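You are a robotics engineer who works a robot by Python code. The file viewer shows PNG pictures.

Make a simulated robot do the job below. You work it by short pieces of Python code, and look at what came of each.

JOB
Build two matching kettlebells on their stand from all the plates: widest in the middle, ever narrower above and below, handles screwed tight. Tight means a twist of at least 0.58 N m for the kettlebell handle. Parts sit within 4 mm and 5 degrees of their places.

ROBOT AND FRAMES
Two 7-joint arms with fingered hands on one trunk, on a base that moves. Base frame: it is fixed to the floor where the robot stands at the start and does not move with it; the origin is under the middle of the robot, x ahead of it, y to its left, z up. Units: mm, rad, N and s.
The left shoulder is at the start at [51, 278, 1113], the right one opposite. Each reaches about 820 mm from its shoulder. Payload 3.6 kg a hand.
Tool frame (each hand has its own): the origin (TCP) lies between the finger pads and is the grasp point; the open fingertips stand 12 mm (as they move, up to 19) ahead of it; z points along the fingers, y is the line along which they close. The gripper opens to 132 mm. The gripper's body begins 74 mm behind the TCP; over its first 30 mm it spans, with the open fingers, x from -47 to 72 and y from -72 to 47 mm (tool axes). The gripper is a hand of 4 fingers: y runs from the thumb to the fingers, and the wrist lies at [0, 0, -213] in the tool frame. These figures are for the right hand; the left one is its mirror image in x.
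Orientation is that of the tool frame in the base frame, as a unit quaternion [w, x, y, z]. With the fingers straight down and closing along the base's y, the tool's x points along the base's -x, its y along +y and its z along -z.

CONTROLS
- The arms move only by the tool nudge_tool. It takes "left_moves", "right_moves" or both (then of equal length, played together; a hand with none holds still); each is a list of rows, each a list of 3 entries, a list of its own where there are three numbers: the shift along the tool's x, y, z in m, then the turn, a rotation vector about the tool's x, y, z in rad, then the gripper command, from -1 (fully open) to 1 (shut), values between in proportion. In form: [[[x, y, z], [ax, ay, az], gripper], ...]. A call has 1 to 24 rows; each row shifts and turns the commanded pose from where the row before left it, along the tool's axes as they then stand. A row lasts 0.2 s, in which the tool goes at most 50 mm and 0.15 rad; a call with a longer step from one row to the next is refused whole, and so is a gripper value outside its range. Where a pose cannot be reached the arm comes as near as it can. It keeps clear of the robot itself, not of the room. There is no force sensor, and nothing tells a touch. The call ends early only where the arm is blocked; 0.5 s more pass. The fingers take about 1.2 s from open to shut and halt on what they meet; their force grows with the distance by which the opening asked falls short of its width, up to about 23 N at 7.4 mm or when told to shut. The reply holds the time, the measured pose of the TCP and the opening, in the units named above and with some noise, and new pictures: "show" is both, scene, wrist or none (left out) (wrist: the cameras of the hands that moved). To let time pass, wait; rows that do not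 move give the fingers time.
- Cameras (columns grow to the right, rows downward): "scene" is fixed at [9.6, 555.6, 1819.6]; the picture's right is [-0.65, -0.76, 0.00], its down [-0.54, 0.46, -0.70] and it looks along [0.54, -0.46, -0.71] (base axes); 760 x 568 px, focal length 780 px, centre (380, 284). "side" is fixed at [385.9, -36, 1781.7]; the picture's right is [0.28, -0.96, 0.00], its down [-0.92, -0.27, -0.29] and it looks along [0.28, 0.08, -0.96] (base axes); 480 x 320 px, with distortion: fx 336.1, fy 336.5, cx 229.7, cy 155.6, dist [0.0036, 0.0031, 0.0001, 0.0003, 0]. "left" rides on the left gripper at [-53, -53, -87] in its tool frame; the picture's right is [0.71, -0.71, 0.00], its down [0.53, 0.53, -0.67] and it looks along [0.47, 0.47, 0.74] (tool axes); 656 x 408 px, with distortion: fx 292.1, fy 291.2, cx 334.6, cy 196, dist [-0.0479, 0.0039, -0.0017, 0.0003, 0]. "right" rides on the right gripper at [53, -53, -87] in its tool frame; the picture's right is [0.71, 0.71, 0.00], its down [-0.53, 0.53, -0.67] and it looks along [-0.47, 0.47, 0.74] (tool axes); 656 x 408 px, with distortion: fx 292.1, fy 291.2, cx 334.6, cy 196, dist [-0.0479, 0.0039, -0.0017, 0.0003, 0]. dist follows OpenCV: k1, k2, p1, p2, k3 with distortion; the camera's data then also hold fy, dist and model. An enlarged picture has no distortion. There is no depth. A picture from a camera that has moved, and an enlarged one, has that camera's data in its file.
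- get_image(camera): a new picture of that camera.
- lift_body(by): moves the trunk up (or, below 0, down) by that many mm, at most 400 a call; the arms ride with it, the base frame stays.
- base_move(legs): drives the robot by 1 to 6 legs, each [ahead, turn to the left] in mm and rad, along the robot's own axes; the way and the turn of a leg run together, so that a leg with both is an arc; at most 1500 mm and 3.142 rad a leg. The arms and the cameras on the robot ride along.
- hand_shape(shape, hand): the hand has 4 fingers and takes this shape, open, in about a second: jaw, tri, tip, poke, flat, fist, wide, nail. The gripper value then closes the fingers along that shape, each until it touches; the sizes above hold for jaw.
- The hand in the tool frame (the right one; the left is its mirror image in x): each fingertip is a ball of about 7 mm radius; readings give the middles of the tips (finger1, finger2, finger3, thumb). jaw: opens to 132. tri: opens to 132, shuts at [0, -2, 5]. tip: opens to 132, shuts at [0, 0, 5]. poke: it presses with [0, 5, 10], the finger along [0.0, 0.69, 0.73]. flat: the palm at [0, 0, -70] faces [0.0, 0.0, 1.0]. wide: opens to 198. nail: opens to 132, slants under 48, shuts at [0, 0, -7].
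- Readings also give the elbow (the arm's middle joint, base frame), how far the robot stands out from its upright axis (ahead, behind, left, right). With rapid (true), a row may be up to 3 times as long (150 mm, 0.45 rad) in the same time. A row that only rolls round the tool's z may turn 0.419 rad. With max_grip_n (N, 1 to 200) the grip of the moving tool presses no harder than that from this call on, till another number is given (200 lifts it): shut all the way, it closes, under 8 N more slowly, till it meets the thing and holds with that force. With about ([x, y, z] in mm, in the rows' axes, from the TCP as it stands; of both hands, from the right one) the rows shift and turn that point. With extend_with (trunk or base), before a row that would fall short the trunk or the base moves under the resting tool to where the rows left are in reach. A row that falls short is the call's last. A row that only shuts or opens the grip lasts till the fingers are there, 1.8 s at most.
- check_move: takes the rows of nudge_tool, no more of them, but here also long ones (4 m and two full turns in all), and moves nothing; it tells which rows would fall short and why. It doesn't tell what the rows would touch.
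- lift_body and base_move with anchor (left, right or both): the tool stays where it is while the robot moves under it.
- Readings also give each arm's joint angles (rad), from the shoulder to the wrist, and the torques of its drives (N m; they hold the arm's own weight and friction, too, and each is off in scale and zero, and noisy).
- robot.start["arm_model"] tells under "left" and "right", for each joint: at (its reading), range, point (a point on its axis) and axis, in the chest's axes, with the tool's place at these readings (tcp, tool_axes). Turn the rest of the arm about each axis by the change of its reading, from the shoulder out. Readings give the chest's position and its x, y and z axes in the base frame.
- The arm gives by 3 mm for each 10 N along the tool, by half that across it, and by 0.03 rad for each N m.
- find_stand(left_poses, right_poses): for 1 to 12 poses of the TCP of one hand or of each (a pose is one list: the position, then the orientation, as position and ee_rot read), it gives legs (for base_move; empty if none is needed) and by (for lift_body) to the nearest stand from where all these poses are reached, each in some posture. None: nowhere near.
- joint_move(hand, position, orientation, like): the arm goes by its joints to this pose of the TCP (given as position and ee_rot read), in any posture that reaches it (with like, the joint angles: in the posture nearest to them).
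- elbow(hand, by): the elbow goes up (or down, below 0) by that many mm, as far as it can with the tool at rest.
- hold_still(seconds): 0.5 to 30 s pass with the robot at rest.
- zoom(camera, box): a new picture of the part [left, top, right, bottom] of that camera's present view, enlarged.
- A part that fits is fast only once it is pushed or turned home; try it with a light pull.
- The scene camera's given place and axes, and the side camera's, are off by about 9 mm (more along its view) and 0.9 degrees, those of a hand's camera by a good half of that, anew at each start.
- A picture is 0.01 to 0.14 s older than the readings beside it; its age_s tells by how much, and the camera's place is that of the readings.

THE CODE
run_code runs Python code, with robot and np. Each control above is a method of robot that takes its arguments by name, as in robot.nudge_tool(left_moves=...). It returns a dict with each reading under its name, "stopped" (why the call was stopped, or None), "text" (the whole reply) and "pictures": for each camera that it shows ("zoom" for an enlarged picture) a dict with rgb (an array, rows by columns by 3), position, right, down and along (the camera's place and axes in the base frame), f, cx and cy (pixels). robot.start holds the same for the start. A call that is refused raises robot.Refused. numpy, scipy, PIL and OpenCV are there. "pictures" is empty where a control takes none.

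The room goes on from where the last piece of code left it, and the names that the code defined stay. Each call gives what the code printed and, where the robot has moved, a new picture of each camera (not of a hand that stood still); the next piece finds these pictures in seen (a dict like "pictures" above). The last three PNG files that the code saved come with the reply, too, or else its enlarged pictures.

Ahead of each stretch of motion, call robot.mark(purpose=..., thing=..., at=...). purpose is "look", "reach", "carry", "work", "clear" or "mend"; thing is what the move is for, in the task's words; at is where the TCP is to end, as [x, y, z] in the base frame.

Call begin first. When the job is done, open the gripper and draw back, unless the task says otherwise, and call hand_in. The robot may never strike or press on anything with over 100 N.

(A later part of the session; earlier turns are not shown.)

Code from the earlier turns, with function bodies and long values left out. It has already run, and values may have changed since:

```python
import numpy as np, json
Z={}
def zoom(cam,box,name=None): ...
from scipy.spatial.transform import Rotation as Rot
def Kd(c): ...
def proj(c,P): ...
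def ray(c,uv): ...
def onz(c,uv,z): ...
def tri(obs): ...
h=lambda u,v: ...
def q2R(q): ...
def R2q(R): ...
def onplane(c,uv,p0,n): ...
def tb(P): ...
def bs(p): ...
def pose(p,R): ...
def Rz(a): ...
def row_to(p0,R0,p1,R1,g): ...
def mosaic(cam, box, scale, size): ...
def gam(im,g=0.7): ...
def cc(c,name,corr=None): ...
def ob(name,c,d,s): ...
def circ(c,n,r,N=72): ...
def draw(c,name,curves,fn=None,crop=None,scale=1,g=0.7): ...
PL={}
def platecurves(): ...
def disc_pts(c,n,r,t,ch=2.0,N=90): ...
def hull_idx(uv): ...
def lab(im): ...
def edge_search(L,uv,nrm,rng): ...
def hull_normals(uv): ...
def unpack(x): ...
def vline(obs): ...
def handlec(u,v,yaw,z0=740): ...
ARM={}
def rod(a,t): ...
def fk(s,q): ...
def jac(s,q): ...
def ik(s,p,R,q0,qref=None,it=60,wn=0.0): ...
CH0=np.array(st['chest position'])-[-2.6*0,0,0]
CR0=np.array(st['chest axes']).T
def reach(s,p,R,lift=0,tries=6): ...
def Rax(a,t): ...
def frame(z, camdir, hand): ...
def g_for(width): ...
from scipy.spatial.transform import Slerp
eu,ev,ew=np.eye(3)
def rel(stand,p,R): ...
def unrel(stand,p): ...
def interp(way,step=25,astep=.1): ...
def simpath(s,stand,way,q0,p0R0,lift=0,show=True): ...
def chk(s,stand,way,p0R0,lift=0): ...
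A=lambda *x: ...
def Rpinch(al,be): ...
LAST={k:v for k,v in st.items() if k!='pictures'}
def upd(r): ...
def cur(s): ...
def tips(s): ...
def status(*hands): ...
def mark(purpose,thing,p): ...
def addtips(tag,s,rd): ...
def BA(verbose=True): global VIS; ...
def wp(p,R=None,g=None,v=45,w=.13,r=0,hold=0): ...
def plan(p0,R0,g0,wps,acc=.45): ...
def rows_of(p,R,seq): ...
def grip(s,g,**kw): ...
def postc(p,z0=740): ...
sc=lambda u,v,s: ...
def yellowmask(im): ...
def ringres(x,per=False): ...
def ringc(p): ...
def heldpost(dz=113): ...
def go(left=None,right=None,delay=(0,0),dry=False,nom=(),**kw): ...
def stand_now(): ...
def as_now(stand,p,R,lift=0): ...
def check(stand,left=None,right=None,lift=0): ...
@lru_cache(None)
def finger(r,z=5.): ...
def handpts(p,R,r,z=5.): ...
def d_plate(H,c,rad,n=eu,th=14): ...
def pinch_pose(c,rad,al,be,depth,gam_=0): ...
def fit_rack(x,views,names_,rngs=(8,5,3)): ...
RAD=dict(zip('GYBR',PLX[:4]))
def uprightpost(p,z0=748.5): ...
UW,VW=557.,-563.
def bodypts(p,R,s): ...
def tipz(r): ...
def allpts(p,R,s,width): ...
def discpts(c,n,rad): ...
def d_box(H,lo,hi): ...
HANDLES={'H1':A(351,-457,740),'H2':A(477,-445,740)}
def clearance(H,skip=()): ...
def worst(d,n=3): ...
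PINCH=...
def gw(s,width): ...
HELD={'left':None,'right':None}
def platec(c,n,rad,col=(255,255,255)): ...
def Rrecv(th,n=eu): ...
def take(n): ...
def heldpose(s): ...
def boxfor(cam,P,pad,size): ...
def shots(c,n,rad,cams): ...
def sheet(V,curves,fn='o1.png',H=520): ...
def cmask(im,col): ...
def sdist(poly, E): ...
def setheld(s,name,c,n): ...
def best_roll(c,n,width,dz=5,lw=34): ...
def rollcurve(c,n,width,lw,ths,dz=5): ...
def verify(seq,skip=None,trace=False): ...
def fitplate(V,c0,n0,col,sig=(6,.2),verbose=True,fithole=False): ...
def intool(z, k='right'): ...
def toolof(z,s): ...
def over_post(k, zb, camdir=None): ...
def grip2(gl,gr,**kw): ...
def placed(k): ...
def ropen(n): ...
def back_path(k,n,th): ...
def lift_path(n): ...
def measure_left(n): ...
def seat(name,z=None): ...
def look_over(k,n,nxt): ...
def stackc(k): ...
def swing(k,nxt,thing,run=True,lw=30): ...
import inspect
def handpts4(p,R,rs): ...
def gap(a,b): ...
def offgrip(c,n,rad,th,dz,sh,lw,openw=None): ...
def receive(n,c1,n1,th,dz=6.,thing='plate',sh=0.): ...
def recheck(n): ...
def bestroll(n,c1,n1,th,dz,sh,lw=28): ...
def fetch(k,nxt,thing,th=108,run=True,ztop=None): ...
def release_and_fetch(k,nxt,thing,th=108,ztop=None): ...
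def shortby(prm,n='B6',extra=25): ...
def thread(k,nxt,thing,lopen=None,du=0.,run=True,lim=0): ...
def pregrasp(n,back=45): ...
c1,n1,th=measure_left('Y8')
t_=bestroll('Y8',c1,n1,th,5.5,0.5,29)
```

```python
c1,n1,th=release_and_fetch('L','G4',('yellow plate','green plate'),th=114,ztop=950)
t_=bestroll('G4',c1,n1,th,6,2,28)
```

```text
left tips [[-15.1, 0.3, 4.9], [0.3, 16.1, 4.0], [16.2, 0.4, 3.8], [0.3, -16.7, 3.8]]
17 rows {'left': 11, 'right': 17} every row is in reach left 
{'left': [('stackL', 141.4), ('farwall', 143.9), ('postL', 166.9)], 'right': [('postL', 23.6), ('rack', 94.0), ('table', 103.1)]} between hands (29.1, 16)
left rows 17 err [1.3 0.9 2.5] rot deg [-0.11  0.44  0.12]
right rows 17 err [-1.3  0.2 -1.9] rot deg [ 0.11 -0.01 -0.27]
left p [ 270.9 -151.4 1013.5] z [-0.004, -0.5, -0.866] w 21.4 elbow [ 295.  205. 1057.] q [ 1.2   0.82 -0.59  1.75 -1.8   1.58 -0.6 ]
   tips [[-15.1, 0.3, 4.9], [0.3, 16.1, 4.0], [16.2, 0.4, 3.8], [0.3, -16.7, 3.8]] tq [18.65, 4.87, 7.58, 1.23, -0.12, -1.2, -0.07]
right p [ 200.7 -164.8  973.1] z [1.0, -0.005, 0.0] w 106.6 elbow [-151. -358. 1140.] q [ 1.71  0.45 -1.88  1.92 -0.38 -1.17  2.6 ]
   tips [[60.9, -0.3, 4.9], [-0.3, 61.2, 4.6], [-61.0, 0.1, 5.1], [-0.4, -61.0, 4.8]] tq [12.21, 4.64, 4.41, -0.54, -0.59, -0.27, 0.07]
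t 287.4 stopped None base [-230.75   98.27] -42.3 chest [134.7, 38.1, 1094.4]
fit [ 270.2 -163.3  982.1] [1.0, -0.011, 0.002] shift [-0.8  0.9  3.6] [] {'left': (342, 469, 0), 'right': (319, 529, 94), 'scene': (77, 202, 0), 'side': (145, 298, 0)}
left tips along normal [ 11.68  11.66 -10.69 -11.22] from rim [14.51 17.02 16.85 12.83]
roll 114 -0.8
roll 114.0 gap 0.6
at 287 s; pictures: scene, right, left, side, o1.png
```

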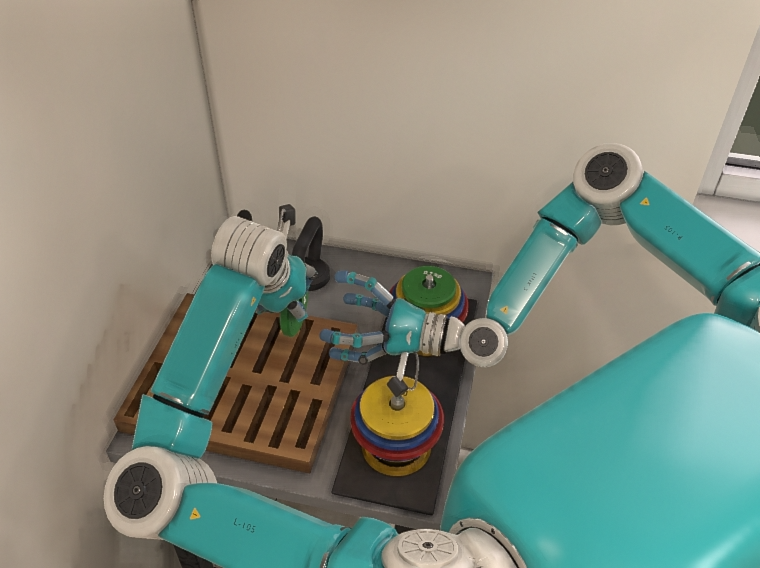

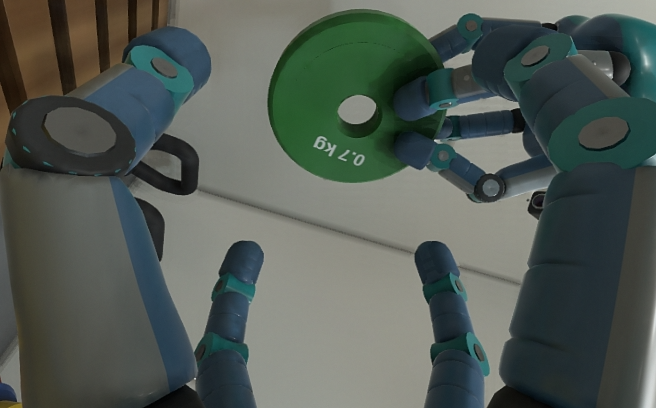

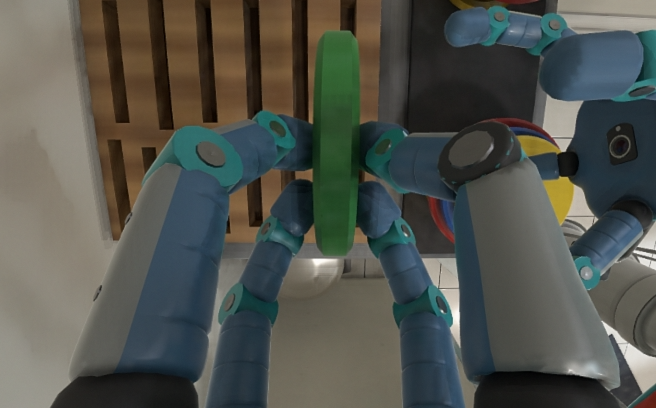

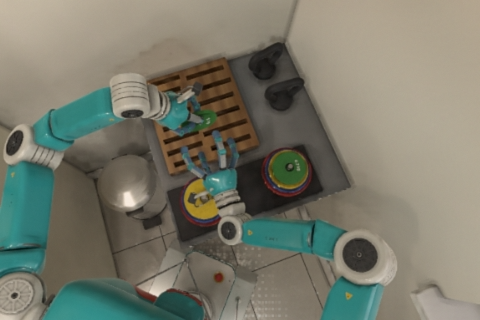

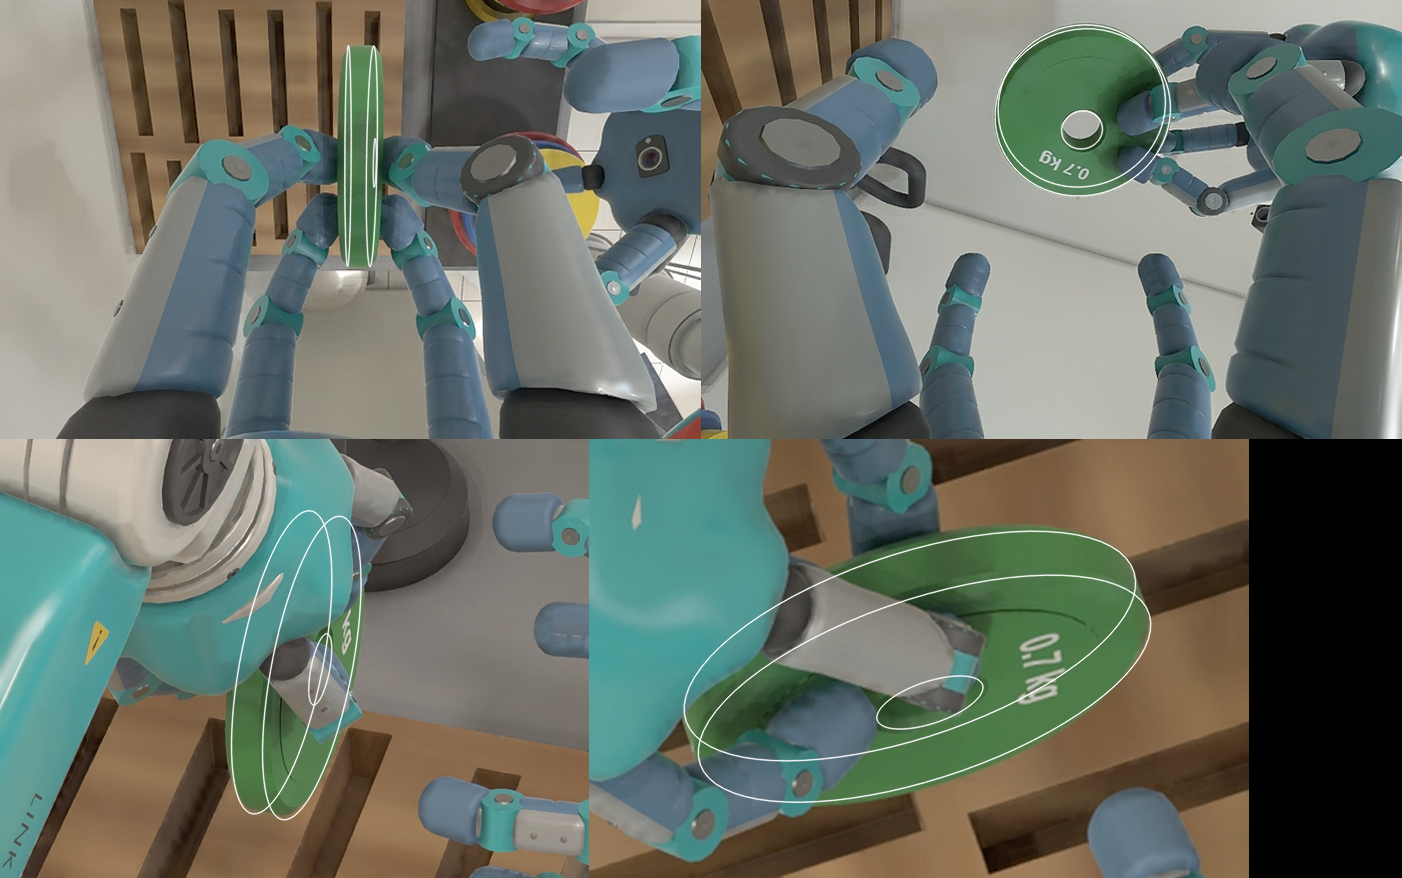

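```python
r_=receive('G4',c1,n1,114,dz=6,thing='green plate',sh=2)
```

```text
6 rows {'right': 6} every row is in reach right 
{'right': [('postL', 38.7), ('stackL', 55.6), ('stackR', 128.1)]} between hands (6.1, 4)
right rows 6 err [1.7 0.8 2.5] rot deg [0.11 0.13 0.36]
before closing: plate in hand [0.9 1.  5.6] [ 0.  -1.1] meant [1.5 1.3 6. ]
left p [ 270.7 -151.5 1013.2] z [-0.004, -0.5, -0.866] w 21.3 elbow [ 296.  208. 1059.] q [ 1.19  0.81 -0.59  1.75 -1.81  1.57 -0.6 ]
   tips [[-15.1, 0.3, 4.9], [-0.2, 16.8, 5.0], [16.2, 0.4, 3.8], [0.3, -16.7, 3.8]] tq [18.99, 5.26, 7.97, 1.32, -0.16, -1.24, -0.07]
right p [ 265.6 -163.3  982.5] z [1.0, -0.005, 0.0] w 83.8 elbow [-132. -336. 1120.] q [ 1.67  0.34 -1.78  1.64 -0.36 -0.98  2.56]
   tips [[50.9, -0.1, 5.3], [0.1, 51.2, 4.1], [-47.7, 0.5, 5.3], [-0.4, -47.9, 4.6]] tq [13.52, 5.77, 4.37, -1.21, -0.39, 0.0, 0.04]
t 290.6 stopped None base [-230.75   98.27] -42.3 chest [134.7, 38.5, 1098.9]
in hand [0.8 1.7 5.5] tilt deg [-0.5 -1.4] tips middle [1.6 1.7] tips z [5.3 4.1 5.3 4.6] tips r 49.4
at 291 s; pictures: scene, right, side, o1.png
```

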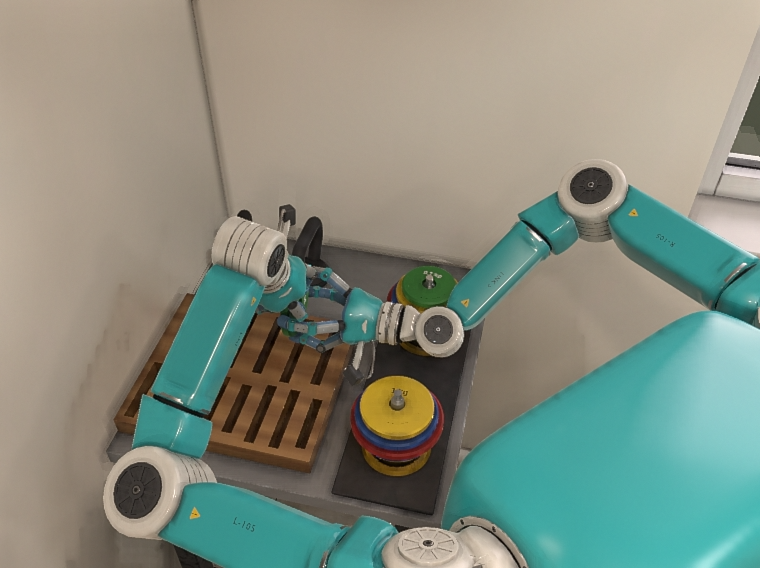

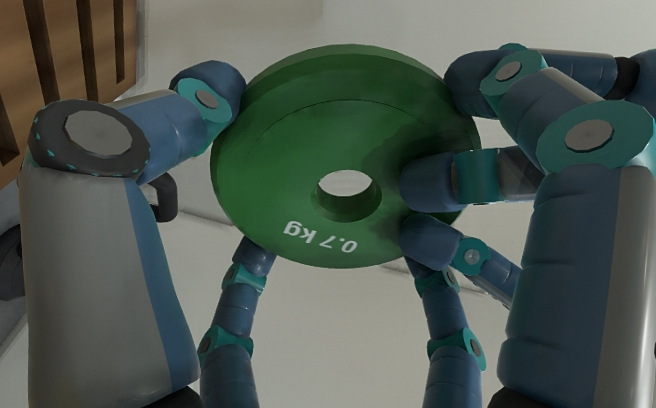

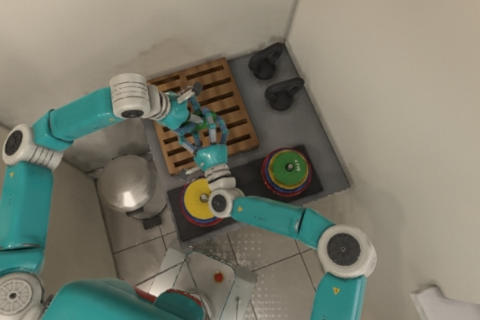

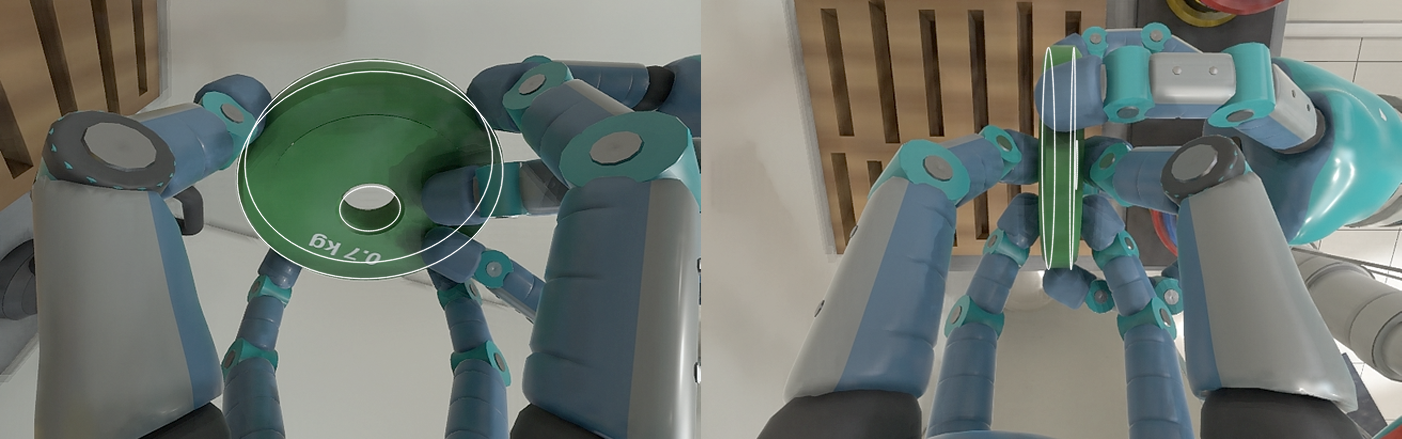

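```python
import types
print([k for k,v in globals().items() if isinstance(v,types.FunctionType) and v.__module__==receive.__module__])
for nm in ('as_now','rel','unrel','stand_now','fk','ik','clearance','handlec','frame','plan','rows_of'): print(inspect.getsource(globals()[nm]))
print(CH0,CR0,HANDLES,stand_now())
```

```text
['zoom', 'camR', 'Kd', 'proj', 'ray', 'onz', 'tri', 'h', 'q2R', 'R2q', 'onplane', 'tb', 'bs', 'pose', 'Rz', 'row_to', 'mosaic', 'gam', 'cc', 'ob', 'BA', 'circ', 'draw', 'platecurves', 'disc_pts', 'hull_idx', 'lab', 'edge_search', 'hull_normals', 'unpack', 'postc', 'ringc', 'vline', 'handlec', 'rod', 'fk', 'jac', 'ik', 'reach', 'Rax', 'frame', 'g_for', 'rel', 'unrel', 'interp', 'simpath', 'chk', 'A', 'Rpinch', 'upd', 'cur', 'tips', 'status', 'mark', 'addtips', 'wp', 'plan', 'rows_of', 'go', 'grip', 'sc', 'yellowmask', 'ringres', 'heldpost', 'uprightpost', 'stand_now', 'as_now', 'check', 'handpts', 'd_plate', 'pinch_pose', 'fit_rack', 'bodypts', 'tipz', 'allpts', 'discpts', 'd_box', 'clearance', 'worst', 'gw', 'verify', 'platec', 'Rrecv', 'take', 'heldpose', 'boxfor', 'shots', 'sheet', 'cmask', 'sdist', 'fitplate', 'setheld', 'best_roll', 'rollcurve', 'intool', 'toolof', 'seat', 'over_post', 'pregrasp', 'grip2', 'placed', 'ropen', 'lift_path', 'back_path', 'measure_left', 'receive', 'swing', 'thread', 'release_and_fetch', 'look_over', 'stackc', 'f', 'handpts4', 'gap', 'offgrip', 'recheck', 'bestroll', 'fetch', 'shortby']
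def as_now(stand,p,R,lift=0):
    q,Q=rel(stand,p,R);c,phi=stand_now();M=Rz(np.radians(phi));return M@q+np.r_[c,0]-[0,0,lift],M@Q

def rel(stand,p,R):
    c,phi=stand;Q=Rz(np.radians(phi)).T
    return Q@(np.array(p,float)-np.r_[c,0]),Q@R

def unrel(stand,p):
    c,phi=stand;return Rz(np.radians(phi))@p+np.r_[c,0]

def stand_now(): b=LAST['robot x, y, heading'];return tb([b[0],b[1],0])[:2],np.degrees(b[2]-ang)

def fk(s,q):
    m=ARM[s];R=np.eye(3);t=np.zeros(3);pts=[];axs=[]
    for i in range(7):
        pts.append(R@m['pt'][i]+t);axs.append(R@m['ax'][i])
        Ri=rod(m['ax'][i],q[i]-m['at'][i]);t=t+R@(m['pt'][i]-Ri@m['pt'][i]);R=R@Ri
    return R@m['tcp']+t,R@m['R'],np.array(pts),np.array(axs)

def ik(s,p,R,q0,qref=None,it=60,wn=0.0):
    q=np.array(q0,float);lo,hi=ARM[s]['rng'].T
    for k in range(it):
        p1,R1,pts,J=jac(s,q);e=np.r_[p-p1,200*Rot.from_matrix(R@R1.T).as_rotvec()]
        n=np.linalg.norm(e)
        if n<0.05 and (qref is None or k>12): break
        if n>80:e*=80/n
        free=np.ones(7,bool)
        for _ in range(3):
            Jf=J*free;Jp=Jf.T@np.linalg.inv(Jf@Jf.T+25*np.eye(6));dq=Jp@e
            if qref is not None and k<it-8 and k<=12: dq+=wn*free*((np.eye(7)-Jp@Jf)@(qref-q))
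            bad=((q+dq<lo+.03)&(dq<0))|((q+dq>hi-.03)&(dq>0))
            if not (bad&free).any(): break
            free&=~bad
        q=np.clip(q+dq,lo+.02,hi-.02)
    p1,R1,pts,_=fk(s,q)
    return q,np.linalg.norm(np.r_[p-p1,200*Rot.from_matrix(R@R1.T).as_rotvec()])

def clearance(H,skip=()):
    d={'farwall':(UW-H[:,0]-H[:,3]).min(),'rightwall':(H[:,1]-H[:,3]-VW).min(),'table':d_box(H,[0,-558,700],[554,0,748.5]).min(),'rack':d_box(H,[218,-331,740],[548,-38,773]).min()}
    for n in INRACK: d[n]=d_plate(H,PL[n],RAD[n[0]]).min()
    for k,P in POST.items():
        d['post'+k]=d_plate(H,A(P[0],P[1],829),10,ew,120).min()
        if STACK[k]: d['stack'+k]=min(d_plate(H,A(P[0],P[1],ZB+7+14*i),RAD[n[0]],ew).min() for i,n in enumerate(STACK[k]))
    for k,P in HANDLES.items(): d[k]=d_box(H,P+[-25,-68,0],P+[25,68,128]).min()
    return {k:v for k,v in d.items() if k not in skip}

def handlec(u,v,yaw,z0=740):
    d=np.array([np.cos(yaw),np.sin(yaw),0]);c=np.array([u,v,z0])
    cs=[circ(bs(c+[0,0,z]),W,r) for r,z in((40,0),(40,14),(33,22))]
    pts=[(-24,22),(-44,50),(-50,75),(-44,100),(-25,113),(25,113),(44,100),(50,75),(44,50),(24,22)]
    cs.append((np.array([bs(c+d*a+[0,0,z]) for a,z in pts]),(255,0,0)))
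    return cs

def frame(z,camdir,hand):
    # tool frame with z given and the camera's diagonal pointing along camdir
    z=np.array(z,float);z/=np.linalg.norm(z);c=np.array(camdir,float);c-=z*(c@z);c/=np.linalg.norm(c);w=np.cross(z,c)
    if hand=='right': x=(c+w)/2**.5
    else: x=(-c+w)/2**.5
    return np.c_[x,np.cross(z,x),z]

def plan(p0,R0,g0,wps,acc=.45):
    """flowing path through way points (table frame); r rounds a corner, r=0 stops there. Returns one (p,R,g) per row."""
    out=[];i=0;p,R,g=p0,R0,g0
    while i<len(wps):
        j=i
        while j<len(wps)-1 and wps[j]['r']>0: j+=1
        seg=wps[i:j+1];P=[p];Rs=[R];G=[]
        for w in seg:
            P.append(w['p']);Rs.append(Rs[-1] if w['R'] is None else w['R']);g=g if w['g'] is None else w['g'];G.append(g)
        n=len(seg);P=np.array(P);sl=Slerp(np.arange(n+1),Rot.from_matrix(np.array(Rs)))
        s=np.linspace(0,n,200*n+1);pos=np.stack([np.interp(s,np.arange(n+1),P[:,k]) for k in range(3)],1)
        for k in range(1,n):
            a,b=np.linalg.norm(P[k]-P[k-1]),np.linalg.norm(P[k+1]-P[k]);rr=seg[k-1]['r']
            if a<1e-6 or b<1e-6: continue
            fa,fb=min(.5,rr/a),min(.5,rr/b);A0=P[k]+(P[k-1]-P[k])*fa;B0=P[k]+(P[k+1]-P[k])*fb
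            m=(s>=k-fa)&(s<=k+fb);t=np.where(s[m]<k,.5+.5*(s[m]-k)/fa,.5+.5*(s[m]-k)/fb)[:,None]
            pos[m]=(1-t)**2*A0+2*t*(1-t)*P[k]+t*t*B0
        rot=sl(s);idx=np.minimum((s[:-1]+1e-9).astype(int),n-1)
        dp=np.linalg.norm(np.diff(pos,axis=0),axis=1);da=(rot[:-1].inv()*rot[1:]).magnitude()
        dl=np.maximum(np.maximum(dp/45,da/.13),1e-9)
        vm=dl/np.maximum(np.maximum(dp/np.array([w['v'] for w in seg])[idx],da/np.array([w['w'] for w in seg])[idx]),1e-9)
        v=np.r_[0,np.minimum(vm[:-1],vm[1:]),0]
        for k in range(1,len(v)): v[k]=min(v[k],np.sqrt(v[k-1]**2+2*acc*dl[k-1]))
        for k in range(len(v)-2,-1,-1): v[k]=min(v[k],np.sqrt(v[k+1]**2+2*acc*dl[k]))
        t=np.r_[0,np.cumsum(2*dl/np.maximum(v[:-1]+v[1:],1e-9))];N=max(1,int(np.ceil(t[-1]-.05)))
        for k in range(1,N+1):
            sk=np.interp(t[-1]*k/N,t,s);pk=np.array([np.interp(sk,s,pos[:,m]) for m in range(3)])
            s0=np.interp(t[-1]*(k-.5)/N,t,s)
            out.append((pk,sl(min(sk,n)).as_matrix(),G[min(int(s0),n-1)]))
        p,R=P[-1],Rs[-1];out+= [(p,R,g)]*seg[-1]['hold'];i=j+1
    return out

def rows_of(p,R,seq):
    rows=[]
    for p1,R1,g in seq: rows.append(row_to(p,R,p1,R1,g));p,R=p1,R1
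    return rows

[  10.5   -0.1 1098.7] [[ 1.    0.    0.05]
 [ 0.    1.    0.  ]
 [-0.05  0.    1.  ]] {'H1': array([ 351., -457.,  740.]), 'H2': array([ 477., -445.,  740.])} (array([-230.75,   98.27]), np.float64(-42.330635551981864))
at 291 s; pictures: none, as the robot has not moved
```

```python
st=stand_now();shR=unrel(st,CH0+CR0@ARM['right']['pt'][1]);shL=unrel(st,CH0+CR0@ARM['left']['pt'][1]);print('shoulders',shR,shL)
p0,R0=cur('right')
def probe(p,R):
    t=robot.check_move(right_moves=rows_of(p0,R0,[(p,R,1)]))['text'].split('fingertips')[0].replace('\n',' ');return t[:260]
Rd=frame(-ew,A(-.35,.94,0),'right')
for dirn in (-20,-42,-80):
  for D in (580,600,615,630,660,700):
    d=np.radians(dirn);p=np.r_[shR[:2]+D*A(np.cos(d),np.sin(d),0)[:2],858];print(dirn,D,probe(p,Rd))
```

```text
shoulders [-381.14 -140.78 1113.55] [  -6.82  269.8  1114.23]
-20 580 every row is in reach right 
-20 600 every row is in reach right 
-20 615 right hand would fall short: row 1 (row 1: the arm is stretched; short by 6.0 mm and 0.035 rad; the last pose is in reach with the trunk moved by -50.0 mm; with extend_with the robot looks for a place from which the rows are in reach) right 
-20 630 right hand would fall short: row 1 (row 1: the arm is stretched; short by 17.0 mm and 0.105 rad; no clear posture reaches the last pose from here; it does with the base 100.0 mm ahead and 0.0 to the left; it does with the tool turned by [0.436, -0.297, 0.0] ra
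-20 660 right hand would fall short: row 1 (row 1: the arm is stretched; short by 36.0 mm and 0.227 rad; no clear posture reaches the last pose from here; it does with the base 100.0 mm ahead and 0.0 to the left and the trunk moved by -150.0; it does with the tool tur
-20 700 right hand would fall short: row 1 (row 1: the arm is stretched; short by 60.0 mm and 0.367 rad; no clear posture reaches the last pose from here; it does with the base 200.0 mm ahead and 0.0 to the left; with extend_with the robot looks for a place from which
-42 580 every row is in reach right 
-42 600 every row is in reach right 
-42 615 right hand would fall short: row 1 (row 1: the arm is stretched; short by 9.0 mm and 0.035 rad; the last pose is in reach with the trunk moved by -50.0 mm; with extend_with the robot looks for a place from which the rows are in reach) right 
-42 630 right hand would fall short: row 1 (row 1: the arm is stretched; short by 26.0 mm and 0.087 rad; no clear posture reaches the last pose from here; it does with the base 100.0 mm ahead and 0.0 to the left; it does with the tool turned by [0.105, -0.506, 0.0] ra
-42 660 right hand would fall short: row 1 (row 1: the arm is stretched; short by 59.0 mm and 0.192 rad; no clear posture reaches the last pose from here; it does with the base 100.0 mm ahead and 0.0 to the left; it does with the tool turned by [0.105, -0.506, 0.0] ra
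-42 700 right hand would fall short: row 1 (row 1: the arm is stretched; short by 99.0 mm and 0.314 rad; no clear posture reaches the last pose from here; it does with the base 200.0 mm ahead and 0.0 to the left; with extend_with the robot looks for a place from which
-80 580 every row is in reach right 
-80 600 every row is in reach right 
-80 615 right hand would fall short: row 1 (row 1: the arm is stretched; short by 13.0 mm and 0.017 rad; the last pose is in reach with the trunk moved by -50.0 mm; with extend_with the robot looks for a place from which the rows are in reach) right 
-80 630 right hand would fall short: row 1 (row 1: the arm is stretched; short by 34.0 mm and 0.07 rad; no clear posture reaches the last pose from here; it does with the base 100.0 mm ahead and 0.0 to the left; it does with the tool turned by [-0.297, -0.436, 0.0] ra
-80 660 right hand would fall short: row 1 (row 1: the arm is stretched; short by 74.0 mm and 0.14 rad; no clear posture reaches the last pose from here; it does with the base 200.0 mm ahead and 0.0 to the left; it does with the tool turned by [-0.297, -0.436, 0.0] ra
-80 700 right hand would fall short: row 1 (row 1: the arm is stretched; short by 128.0 mm and 0.227 rad; no clear posture reaches the last pose from here; it does with the base 200.0 mm ahead and 0.0 to the left; with extend_with the robot looks for a place from whic
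at 291 s; pictures: scene, side
```

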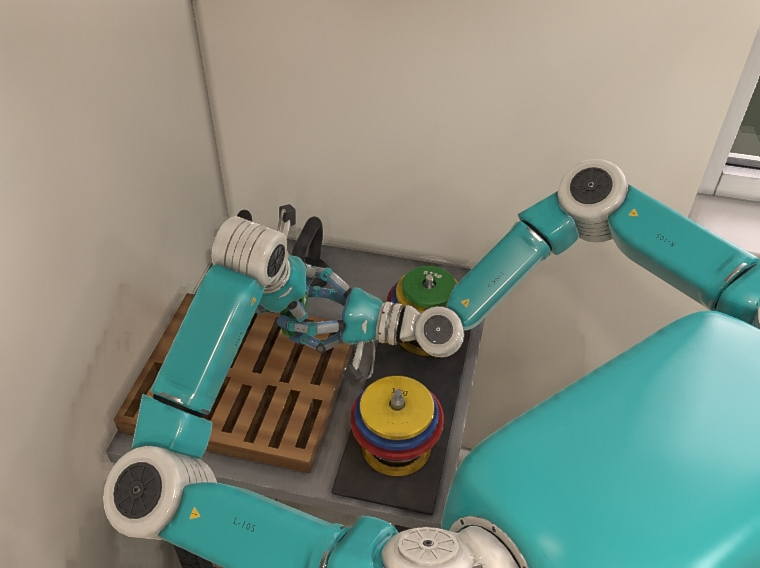

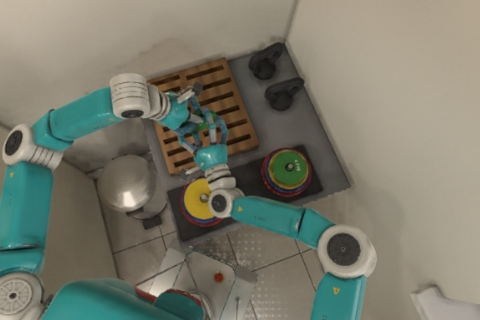

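```python
def footprint(c,h):
    d=A(np.cos(np.radians(h)),np.sin(np.radians(h)),0)[:2];l=np.array([-d[1],d[0]]);return np.array([c+a*d+b*l for a,b in((255,218),(255,-218),(-255,-218),(-255,218))]),d,l
def basegap(c,h):
    P,d,l=footprint(np.array(c),h);t=np.linspace(0,1,120)[:,None];E=np.vstack([P[i]*(1-t)+P[(i+1)%4]*t for i in range(4)])
    def box(lo,hi): return np.linalg.norm(np.maximum(np.maximum(np.array(lo)-E,E-np.array(hi)),0),axis=1).min()
    return dict(leg1=box([35,-67],[80,-22]),leg2=box([35,-535],[80,-491]),cab=box([-125,415],[600,1200]),wall=(E[:,1]-VW).min(),bin=np.linalg.norm(E-[345,150],axis=1).min()-135)
def simlegs(c,h,legs,show=True):
    d=A(np.cos(np.radians(h)),np.sin(np.radians(h)),0)[:2];Tc=np.array(c)+55*d;ext=[]
    for a,t in legs:
        m={}
        for i in range(40):
            hm=h+t/80;Tc=Tc+a/40*np.array([np.cos(np.radians(hm)),np.sin(np.radians(hm))]);h+=t/40
            c=Tc-55*np.array([np.cos(np.radians(h)),np.sin(np.radians(h))])
            for k,v in basegap(c,h).items(): m[k]=min(m.get(k,1e9),round(v))
            ext.append(footprint(c,h)[0])
        if show: print((a,t),'->',c.round(),round(h,1),m,'left shoulder',unrel((c,h),CH0+CR0@ARM['left']['pt'][1]).round())
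    return (c,h),np.array(ext)
c0,h0=stand_now();print(basegap(c0,h0))
SA,ext=simlegs(c0,h0,[(-160,0),(0,-28),(350,0)]);print('max v',ext[...,1].max(),'min u',ext[...,0].min())
SB,_=simlegs(*SA,[(-235,0)])
SA2,ext=simlegs(c0,h0,[(-105,14),(0,-42),(290,0)]);print('max v',ext[...,1].max(),'min u',ext[...,0].min())
LIFT=110
q0=np.array(LAST['left_joint angles']);pl,Rl=cur('left')
for nm,cd in (('cam -v',-ev),('cam -u',-eu),('cam +v',ev)):
    print(nm);Rv=frame(-ew,cd,'left');st0=rel(stand_now(),pl,Rl);st0=(st0[0]+[0,0,LIFT],st0[1])
    q=simpath('left',SA,[(A(351,-457,1000),Rv),(A(351,-457,853),Rv),(A(351,-457,1020),Rv),(A(100,-362,1020),Rv),(A(100,-362,985),Rv),(A(477,-445,1000),Rv),(A(477,-445,853),Rv)],q0,st0,LIFT)
    q=simpath('left',SB,[(A(100,-112,1020),Rv),(A(100,-112,985),Rv)],q,rel(SA,A(477,-445,853),Rv),LIFT)
```

```text
{'leg1': np.float64(22.452259964705046), 'leg2': np.float64(340.48244944022053), 'cab': np.float64(87.35977267088002), 'wall': np.float64(328.39071241133195), 'bin': np.float64(113.3672895077766)}
(-160, 0) -> [-349.  206.] -42.3 {'leg1': 26, 'leg2': 344, 'cab': 87, 'wall': 331, 'bin': 116} left shoulder [-125.  378. 1114.]
(0, -28) -> [-327.  221.] -70.3 {'leg1': 104, 'leg2': 502, 'cab': 38, 'wall': 436, 'bin': 223} left shoulder [ -49.  267. 1114.]
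(350, 0) -> [-209. -109.] -70.3 {'leg1': 26, 'leg2': 187, 'cab': 37, 'wall': 141, 'bin': 256} left shoulder [  69.  -62. 1114.]
max v 547.9561079079856 min u -684.3475974682513
(-235, 0) -> [-288.  112.] -70.3 {'leg1': 26, 'leg2': 193, 'cab': 37, 'wall': 146, 'bin': 256} left shoulder [ -10.  159. 1114.]
(-105, 14) -> [-324.  148.] -28.3 {'leg1': 26, 'leg2': 342, 'cab': 89, 'wall': 330, 'bin': 115} left shoulder [-148.  369. 1114.]
(0, -42) -> [-294.  174.] -70.3 {'leg1': 48, 'leg2': 406, 'cab': 22, 'wall': 389, 'bin': 190} left shoulder [ -16.  220. 1114.]
(290, 0) -> [-196.  -99.] -70.3 {'leg1': 11, 'leg2': 192, 'cab': 22, 'wall': 150, 'bin': 241} left shoulder [  82.  -53. 1114.]
max v 500.775666676058 min u -654.5004064686539
cam -v
   [ 351. -457. 1000.] [ 1.09  1.17 -0.88  1.46 -1.67  1.65 -0.64] elbow [ 363. -168. 1194.] err 0.0 jump 0.05
   [ 351. -457.  853.] [ 0.93  1.03 -1.01  1.32 -1.79  1.36 -0.69] elbow [ 348. -175. 1132.] err 0.0 jump 0.05
   [ 351. -457. 1020.] [ 1.14  1.19 -0.91  1.46 -1.63  1.66 -0.64] elbow [ 364. -169. 1208.] err 0.0 jump 0.05
   [ 100. -362. 1020.] [ 1.14  1.02 -0.9   2.28 -1.59  1.76  0.33] elbow [ 342. -211. 1180.] err 0.0 jump 0.11
   [ 100. -362.  985.] [ 1.07  1.   -0.95  2.28 -1.7   1.72  0.31] elbow [ 341. -206. 1159.] err 0.0 jump 0.05
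   [ 477. -445. 1000.] [ 1.16  1.15 -0.94  0.95 -1.67  1.61 -1.11] elbow [ 359. -181. 1205.] err 0.0 jump 0.16
   [ 477. -445.  853.] [ 1.    0.97 -1.    0.73 -1.7   1.34 -1.2 ] elbow [ 337. -201. 1136.] err 0.0 jump 0.07
   [ 100. -112. 1020.] [ 1.03  1.33 -0.85  2.31 -1.54  1.64  0.07] elbow [ 298.   99. 1213.] err 0.0 jump 0.22
   [ 100. -112.  985.] [ 0.96  1.3  -0.89  2.31 -1.64  1.59  0.06] elbow [ 297.  100. 1194.] err 0.0 jump 0.05
cam -u
   [ 351. -457. 1000.] [ 1.1   1.18 -0.91  1.46 -1.66  1.64 -2.21] elbow [ 363. -168. 1197.] err 0.0 jump 0.14
   [ 351. -457.  853.] [ 0.96  1.05 -1.08  1.32 -1.75  1.33 -2.26] elbow [ 350. -177. 1139.] err 0.0 jump 0.05
   [ 351. -457. 1020.] [ 1.16  1.21 -0.95  1.46 -1.61  1.64 -2.21] elbow [ 364. -168. 1213.] err 0.0 jump 0.05
   [ 100. -362. 1020.] [ 1.16  1.02 -0.92  2.28 -1.59  1.74 -1.24] elbow [ 342. -211. 1184.] err 0.0 jump 0.11
   [ 100. -362.  985.] [ 1.1   1.01 -0.98  2.28 -1.69  1.69 -1.26] elbow [ 342. -206. 1166.] err 0.0 jump 0.05
   [ 477. -445. 1000.] [ 1.17  1.16 -0.97  0.95 -1.65  1.6  -2.67] elbow [ 359. -181. 1207.] err 0.0 jump 0.16
   [ 477. -445.  853.] [ 1.01  0.97 -1.03  0.74 -1.67  1.33 -2.77] elbow [ 338. -202. 1138.] err 0.0 jump 0.07
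   [ 100. -112. 1020.] [ 1.05  1.34 -0.87  2.31 -1.54  1.62 -1.5 ] elbow [ 298.   99. 1217.] err 0.0 jump 0.22
   [ 100. -112.  985.] [ 0.98  1.31 -0.91  2.31 -1.64  1.58 -1.5 ] elbow [ 297.  100. 1199.] err 0.0 jump 0.05
cam +v
   [ 351. -457. 1000.] [ 1.3   1.32 -1.14  1.81 -1.49  1.54 -2.94] elbow [ 369. -150. 1252.] err 142.3 jump 0.31
   [ 351. -457.  853.] [ 1.43  0.94 -1.68  1.43 -1.49  1.54 -2.94] elbow [ 315. -256. 1222.] err 169.2 jump 0.35
   [ 351. -457. 1020.] [ 1.5   1.17 -1.58  1.66 -1.49  1.54 -2.94] elbow [ 347. -202. 1266.] err 161.9 jump 0.06
   [ 100. -362. 1020.] [ 1.2   1.05 -0.97  2.29 -1.58  1.7  -2.81] elbow [ 344. -211. 1195.] err 121.7 jump 0.36
   [ 100. -362.  985.] [ 1.14  1.03 -1.03  2.28 -1.68  1.65 -2.82] elbow [ 344. -207. 1177.] err 0.0 jump 0.05
   [ 477. -445. 1000.] [ 1.15  1.37 -1.07  1.77 -1.94  1.49 -2.95] elbow [ 376. -126. 1234.] err 173.3 jump 1.36
   [ 477. -445.  853.] [ 0.69  1.32 -1.07  1.72 -2.43  0.93 -2.95] elbow [ 377.  -77. 1153.] err 177.5 jump 0.43
   [ 100. -112. 1020.] [ 1.4   1.44 -1.28  2.37 -1.53  1.46 -2.97] elbow [ 293.   99. 1279.] err 145.0 jump 0.35
   [ 100. -112.  985.] [ 1.88  1.35 -2.02  2.35 -1.58  1.05 -2.97] elbow [ 268.   69. 1341.] err 12.4 jump 0.57
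at 291 s; pictures: none, as the robot has not moved
```

```python
RH1=frame(-ew,A(np.cos(np.radians(-3)),np.sin(np.radians(-3)),0),'left')
pPark,RPark=as_now(SA,A(351,-457,970),RH1,LIFT);print(pPark)
def swing_last(k,thing,run=True,lw=28):
    n=HELD['right'][0];c,nn=heldpose('right');p,R=cur('left');ax=R[:,2]-nn*(R[:,2]@nn);ax/=np.linalg.norm(ax)
    held=HELD['left'];HELD['left']=None
    wl=[wp(p,R,gw('left',lw),hold=1),wp(p-ax*38,R,v=18,r=8),wp(p-ax*38-R[:,2]*30,R,v=30,r=25),wp(pPark,RPark,gw('left',66),v=38,w=.14)]
    pp,Rp=over_post(k,897);pr_,Rr_=cur('right');Rm=Slerp([0,1],Rot.from_matrix([Rr_,Rp]))(.5).as_matrix()
    wr=[wp(A(190,-150,972),Rm,r=60,v=40,w=.125),wp(pp+[0,0,16],Rp,r=12,v=40,w=.125),wp(pp,v=15)]
    seq=go(left=wl,right=wr,delay=(0,6),dry=True);ok=verify(seq,trace=True)
    if not run or ok<-3.5: HELD['left']=held;print('not run');return
    mark('carry',thing,pp)
    go(left=wl,right=wr,delay=(0,6));status();look_over(k,n,None)
swing_last('L','green plate',run=False)
```

```text
[427.24  53.78 860.  ]
22 rows {'left': 22, 'right': 22} every row is in reach left 
{'left': [('farwall', 44.8), ('rack', 91.3), ('table', 100.7)], 'right': [('postL', 15.6), ('stackL', 40.7), ('rack', 145.0)]} between hands [-0.8, -0.8, -0.2, 0.2, 11.3, 27.3, 26.9, 24.1, 25.6, 34.7, 47.1, 59.2, 74.7, 91.3, 109.9, 132.0, 155.5, 180.4, 207.9, 236.2, 259.2, 268.4]
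not run
at 291 s; pictures: scene, side
```

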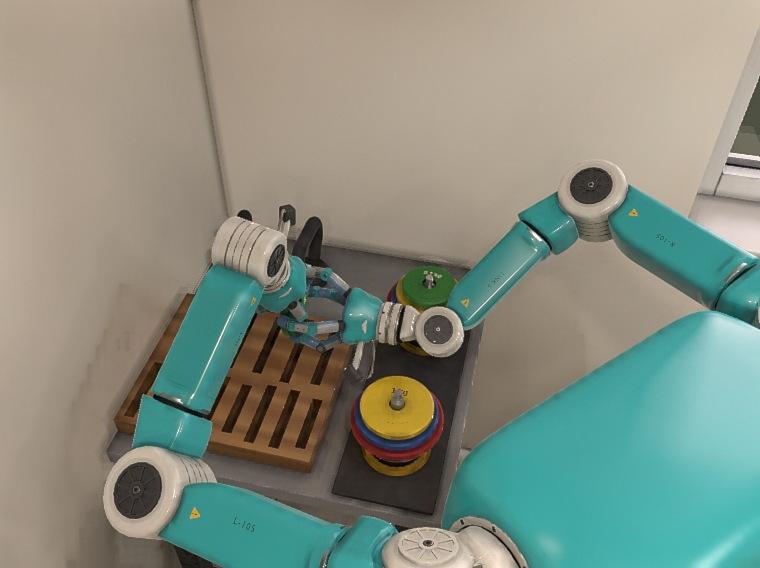

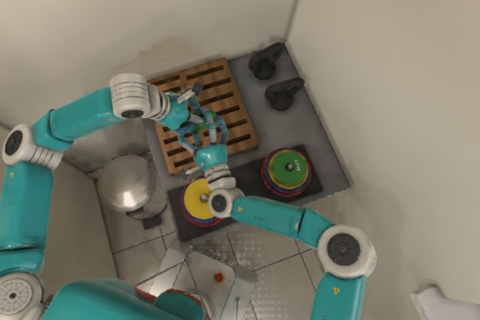

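```python
swing_last('L','green plate')
```

```text
22 rows {'left': 22, 'right': 22} every row is in reach left 
{'left': [('farwall', 44.8), ('rack', 91.3), ('table', 100.7)], 'right': [('postL', 15.6), ('stackL', 40.7), ('rack', 145.0)]} between hands [-0.8, -0.8, -0.2, 0.2, 11.3, 27.3, 26.9, 24.1, 25.6, 34.7, 47.1, 59.2, 74.7, 91.3, 109.9, 132.0, 155.5, 180.4, 207.9, 236.2, 259.2, 268.4]
left rows 22 err [-0.7 -1.5 -0.8] rot deg [ 0.07 -0.22 -0.1 ]
right rows 22 err [ 0.6 -0.9 -2.1] rot deg [-0.31 -0.32 -0.09]
left p [426.6  52.3 859.2] z [0.004, 0.001, -1.0] w 65.2 elbow [ 292.  307. 1029.] q [ 0.91  1.04 -0.61  1.45 -1.87  1.76  0.83]
   tips [[-38.9, -0.6, 4.8], [-0.6, 38.9, 5.4], [39.5, 0.3, 4.9], [0.0, -39.4, 5.7]] tq [13.82, 7.86, 4.99, 1.31, 0.06, 0.0, -0.09]
right p [  98.2 -113.2  907.4] z [0.031, -0.008, -0.999] w 84.4 elbow [-122. -253. 1257.] q [ 2.15  0.26 -1.85  1.54  2.15 -1.01  1.14]
   tips [[50.9, -0.1, 5.3], [0.8, 50.3, 5.6], [-47.7, 0.5, 5.3], [-0.7, -48.6, 5.0]] tq [13.95, 9.61, 4.76, -4.35, -0.04, 0.22, 0.06]
t 296.7 stopped None base [-230.75   98.27] -42.3 chest [134.3, 37.9, 1095.3]
in hand [0.7 1.3 5.7] tilt deg [-0.8 -1.4] tips middle [1.6 0.8] tips z [5.3 5.6 5.3 5. ] tips r 49.4
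plate [  99.91 -113.17  901.76] [ 0.   -0.01 -1.  ]
at 297 s; pictures: scene, right, left, side, o1.png
```

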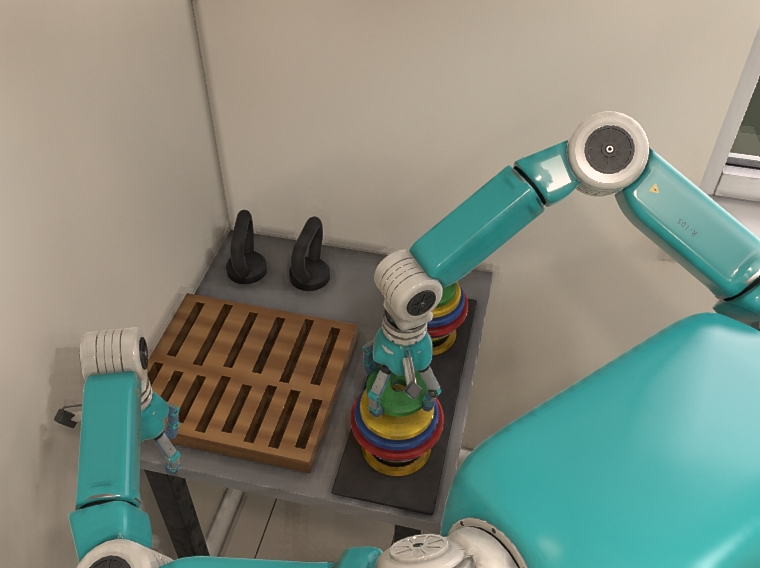

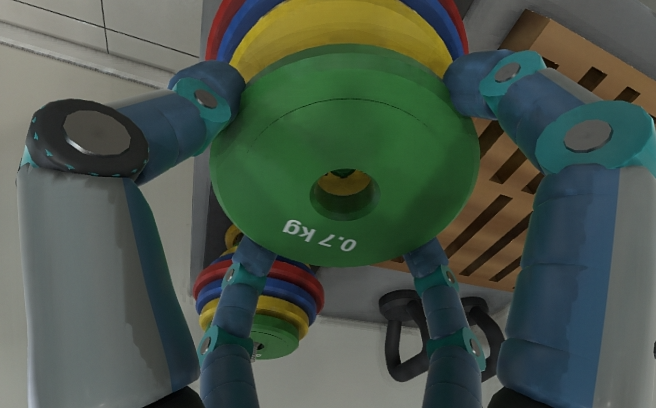

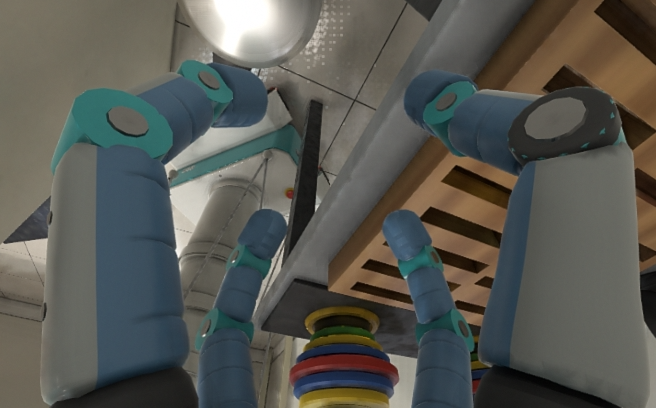

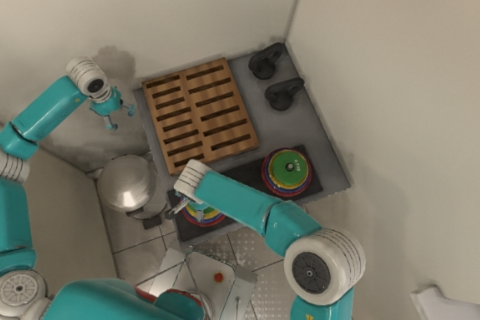

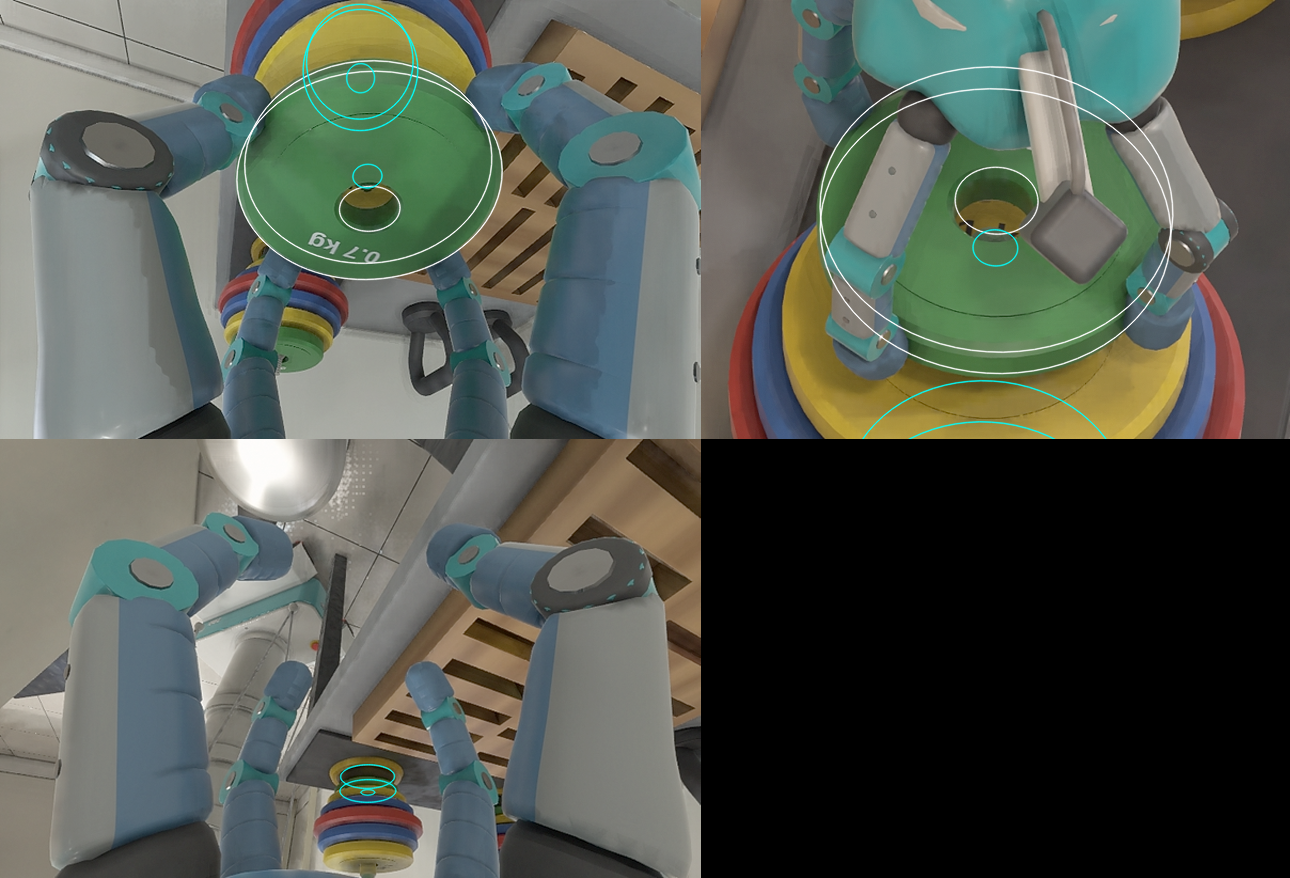

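```python
ok_=thread('L',None,'green plate')
z=zoom('left',[0,0,656,408]);Z['Lback']=z
fl=lambda pts,col:(bs(np.array([[*q,0.] for q in pts])),col)
P0=footprint(*stand_now())[0];P1=footprint(A(-327,221,0)[:2],-70.3)[0];P2=footprint(A(-349,206,0)[:2],-42.3)[0]
cl=lambda P:np.vstack([np.linspace(P[i],P[(i+1)%4],10) for i in range(4)])
cs=[fl(cl(P0),(255,255,0)),fl(cl(P1),(0,255,0)),fl(cl(P2),(0,255,255)),fl(np.vstack([np.linspace([557,415],[-125,415],20),np.linspace([-125,415],[-125,900],10)]),(255,0,0))]
z2=zoom('left',[0,80,330,408]);sheet({'left':z2},cs,'o1.png',H=900)
```

```text
shift [-0.19  0.65  0.  ] TCP to 870.5436063252189 left to slide -0.5
4 rows {'right': 4} every row is in reach right 
{'right': [('table', 108.9), ('rack', 112.2), ('stackR', 131.2)]} between hands (267.7, 2)
right rows 4 err [ 1.3 -0.2  0.9] rot deg [-0.13  0.14 -0.18]
left p [426.4  52.4 859.4] z [0.004, 0.001, -1.0] w 65.2 elbow [ 292.  307. 1029.] q [ 0.91  1.04 -0.61  1.44 -1.87  1.76  0.83]
   tips [[-38.9, -0.6, 4.8], [-0.6, 38.9, 5.4], [39.5, 0.3, 4.9], [0.0, -39.4, 5.7]] tq [13.9, 7.19, 5.09, 1.27, 0.03, -0.04, -0.09]
right p [  99.4 -112.8  871.5] z [0.025, 0.0, -1.0] w 83.9 elbow [-111. -252. 1239.] q [ 2.1   0.21 -1.9   1.52  2.12 -0.95  1.15]
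   tips [[50.9, -0.1, 5.3], [0.8, 50.3, 5.6], [-47.7, 0.5, 5.3], [-0.7, -48.6, 5.0]] tq [11.1, 5.48, 3.02, -1.83, 0.26, 0.48, 0.14]
t 298.4 stopped None base [-230.75   98.27] -42.3 chest [133.9, 37.7, 1096.0]
threaded True
at 298 s; pictures: scene, right, side, o2.png, o1.png
```

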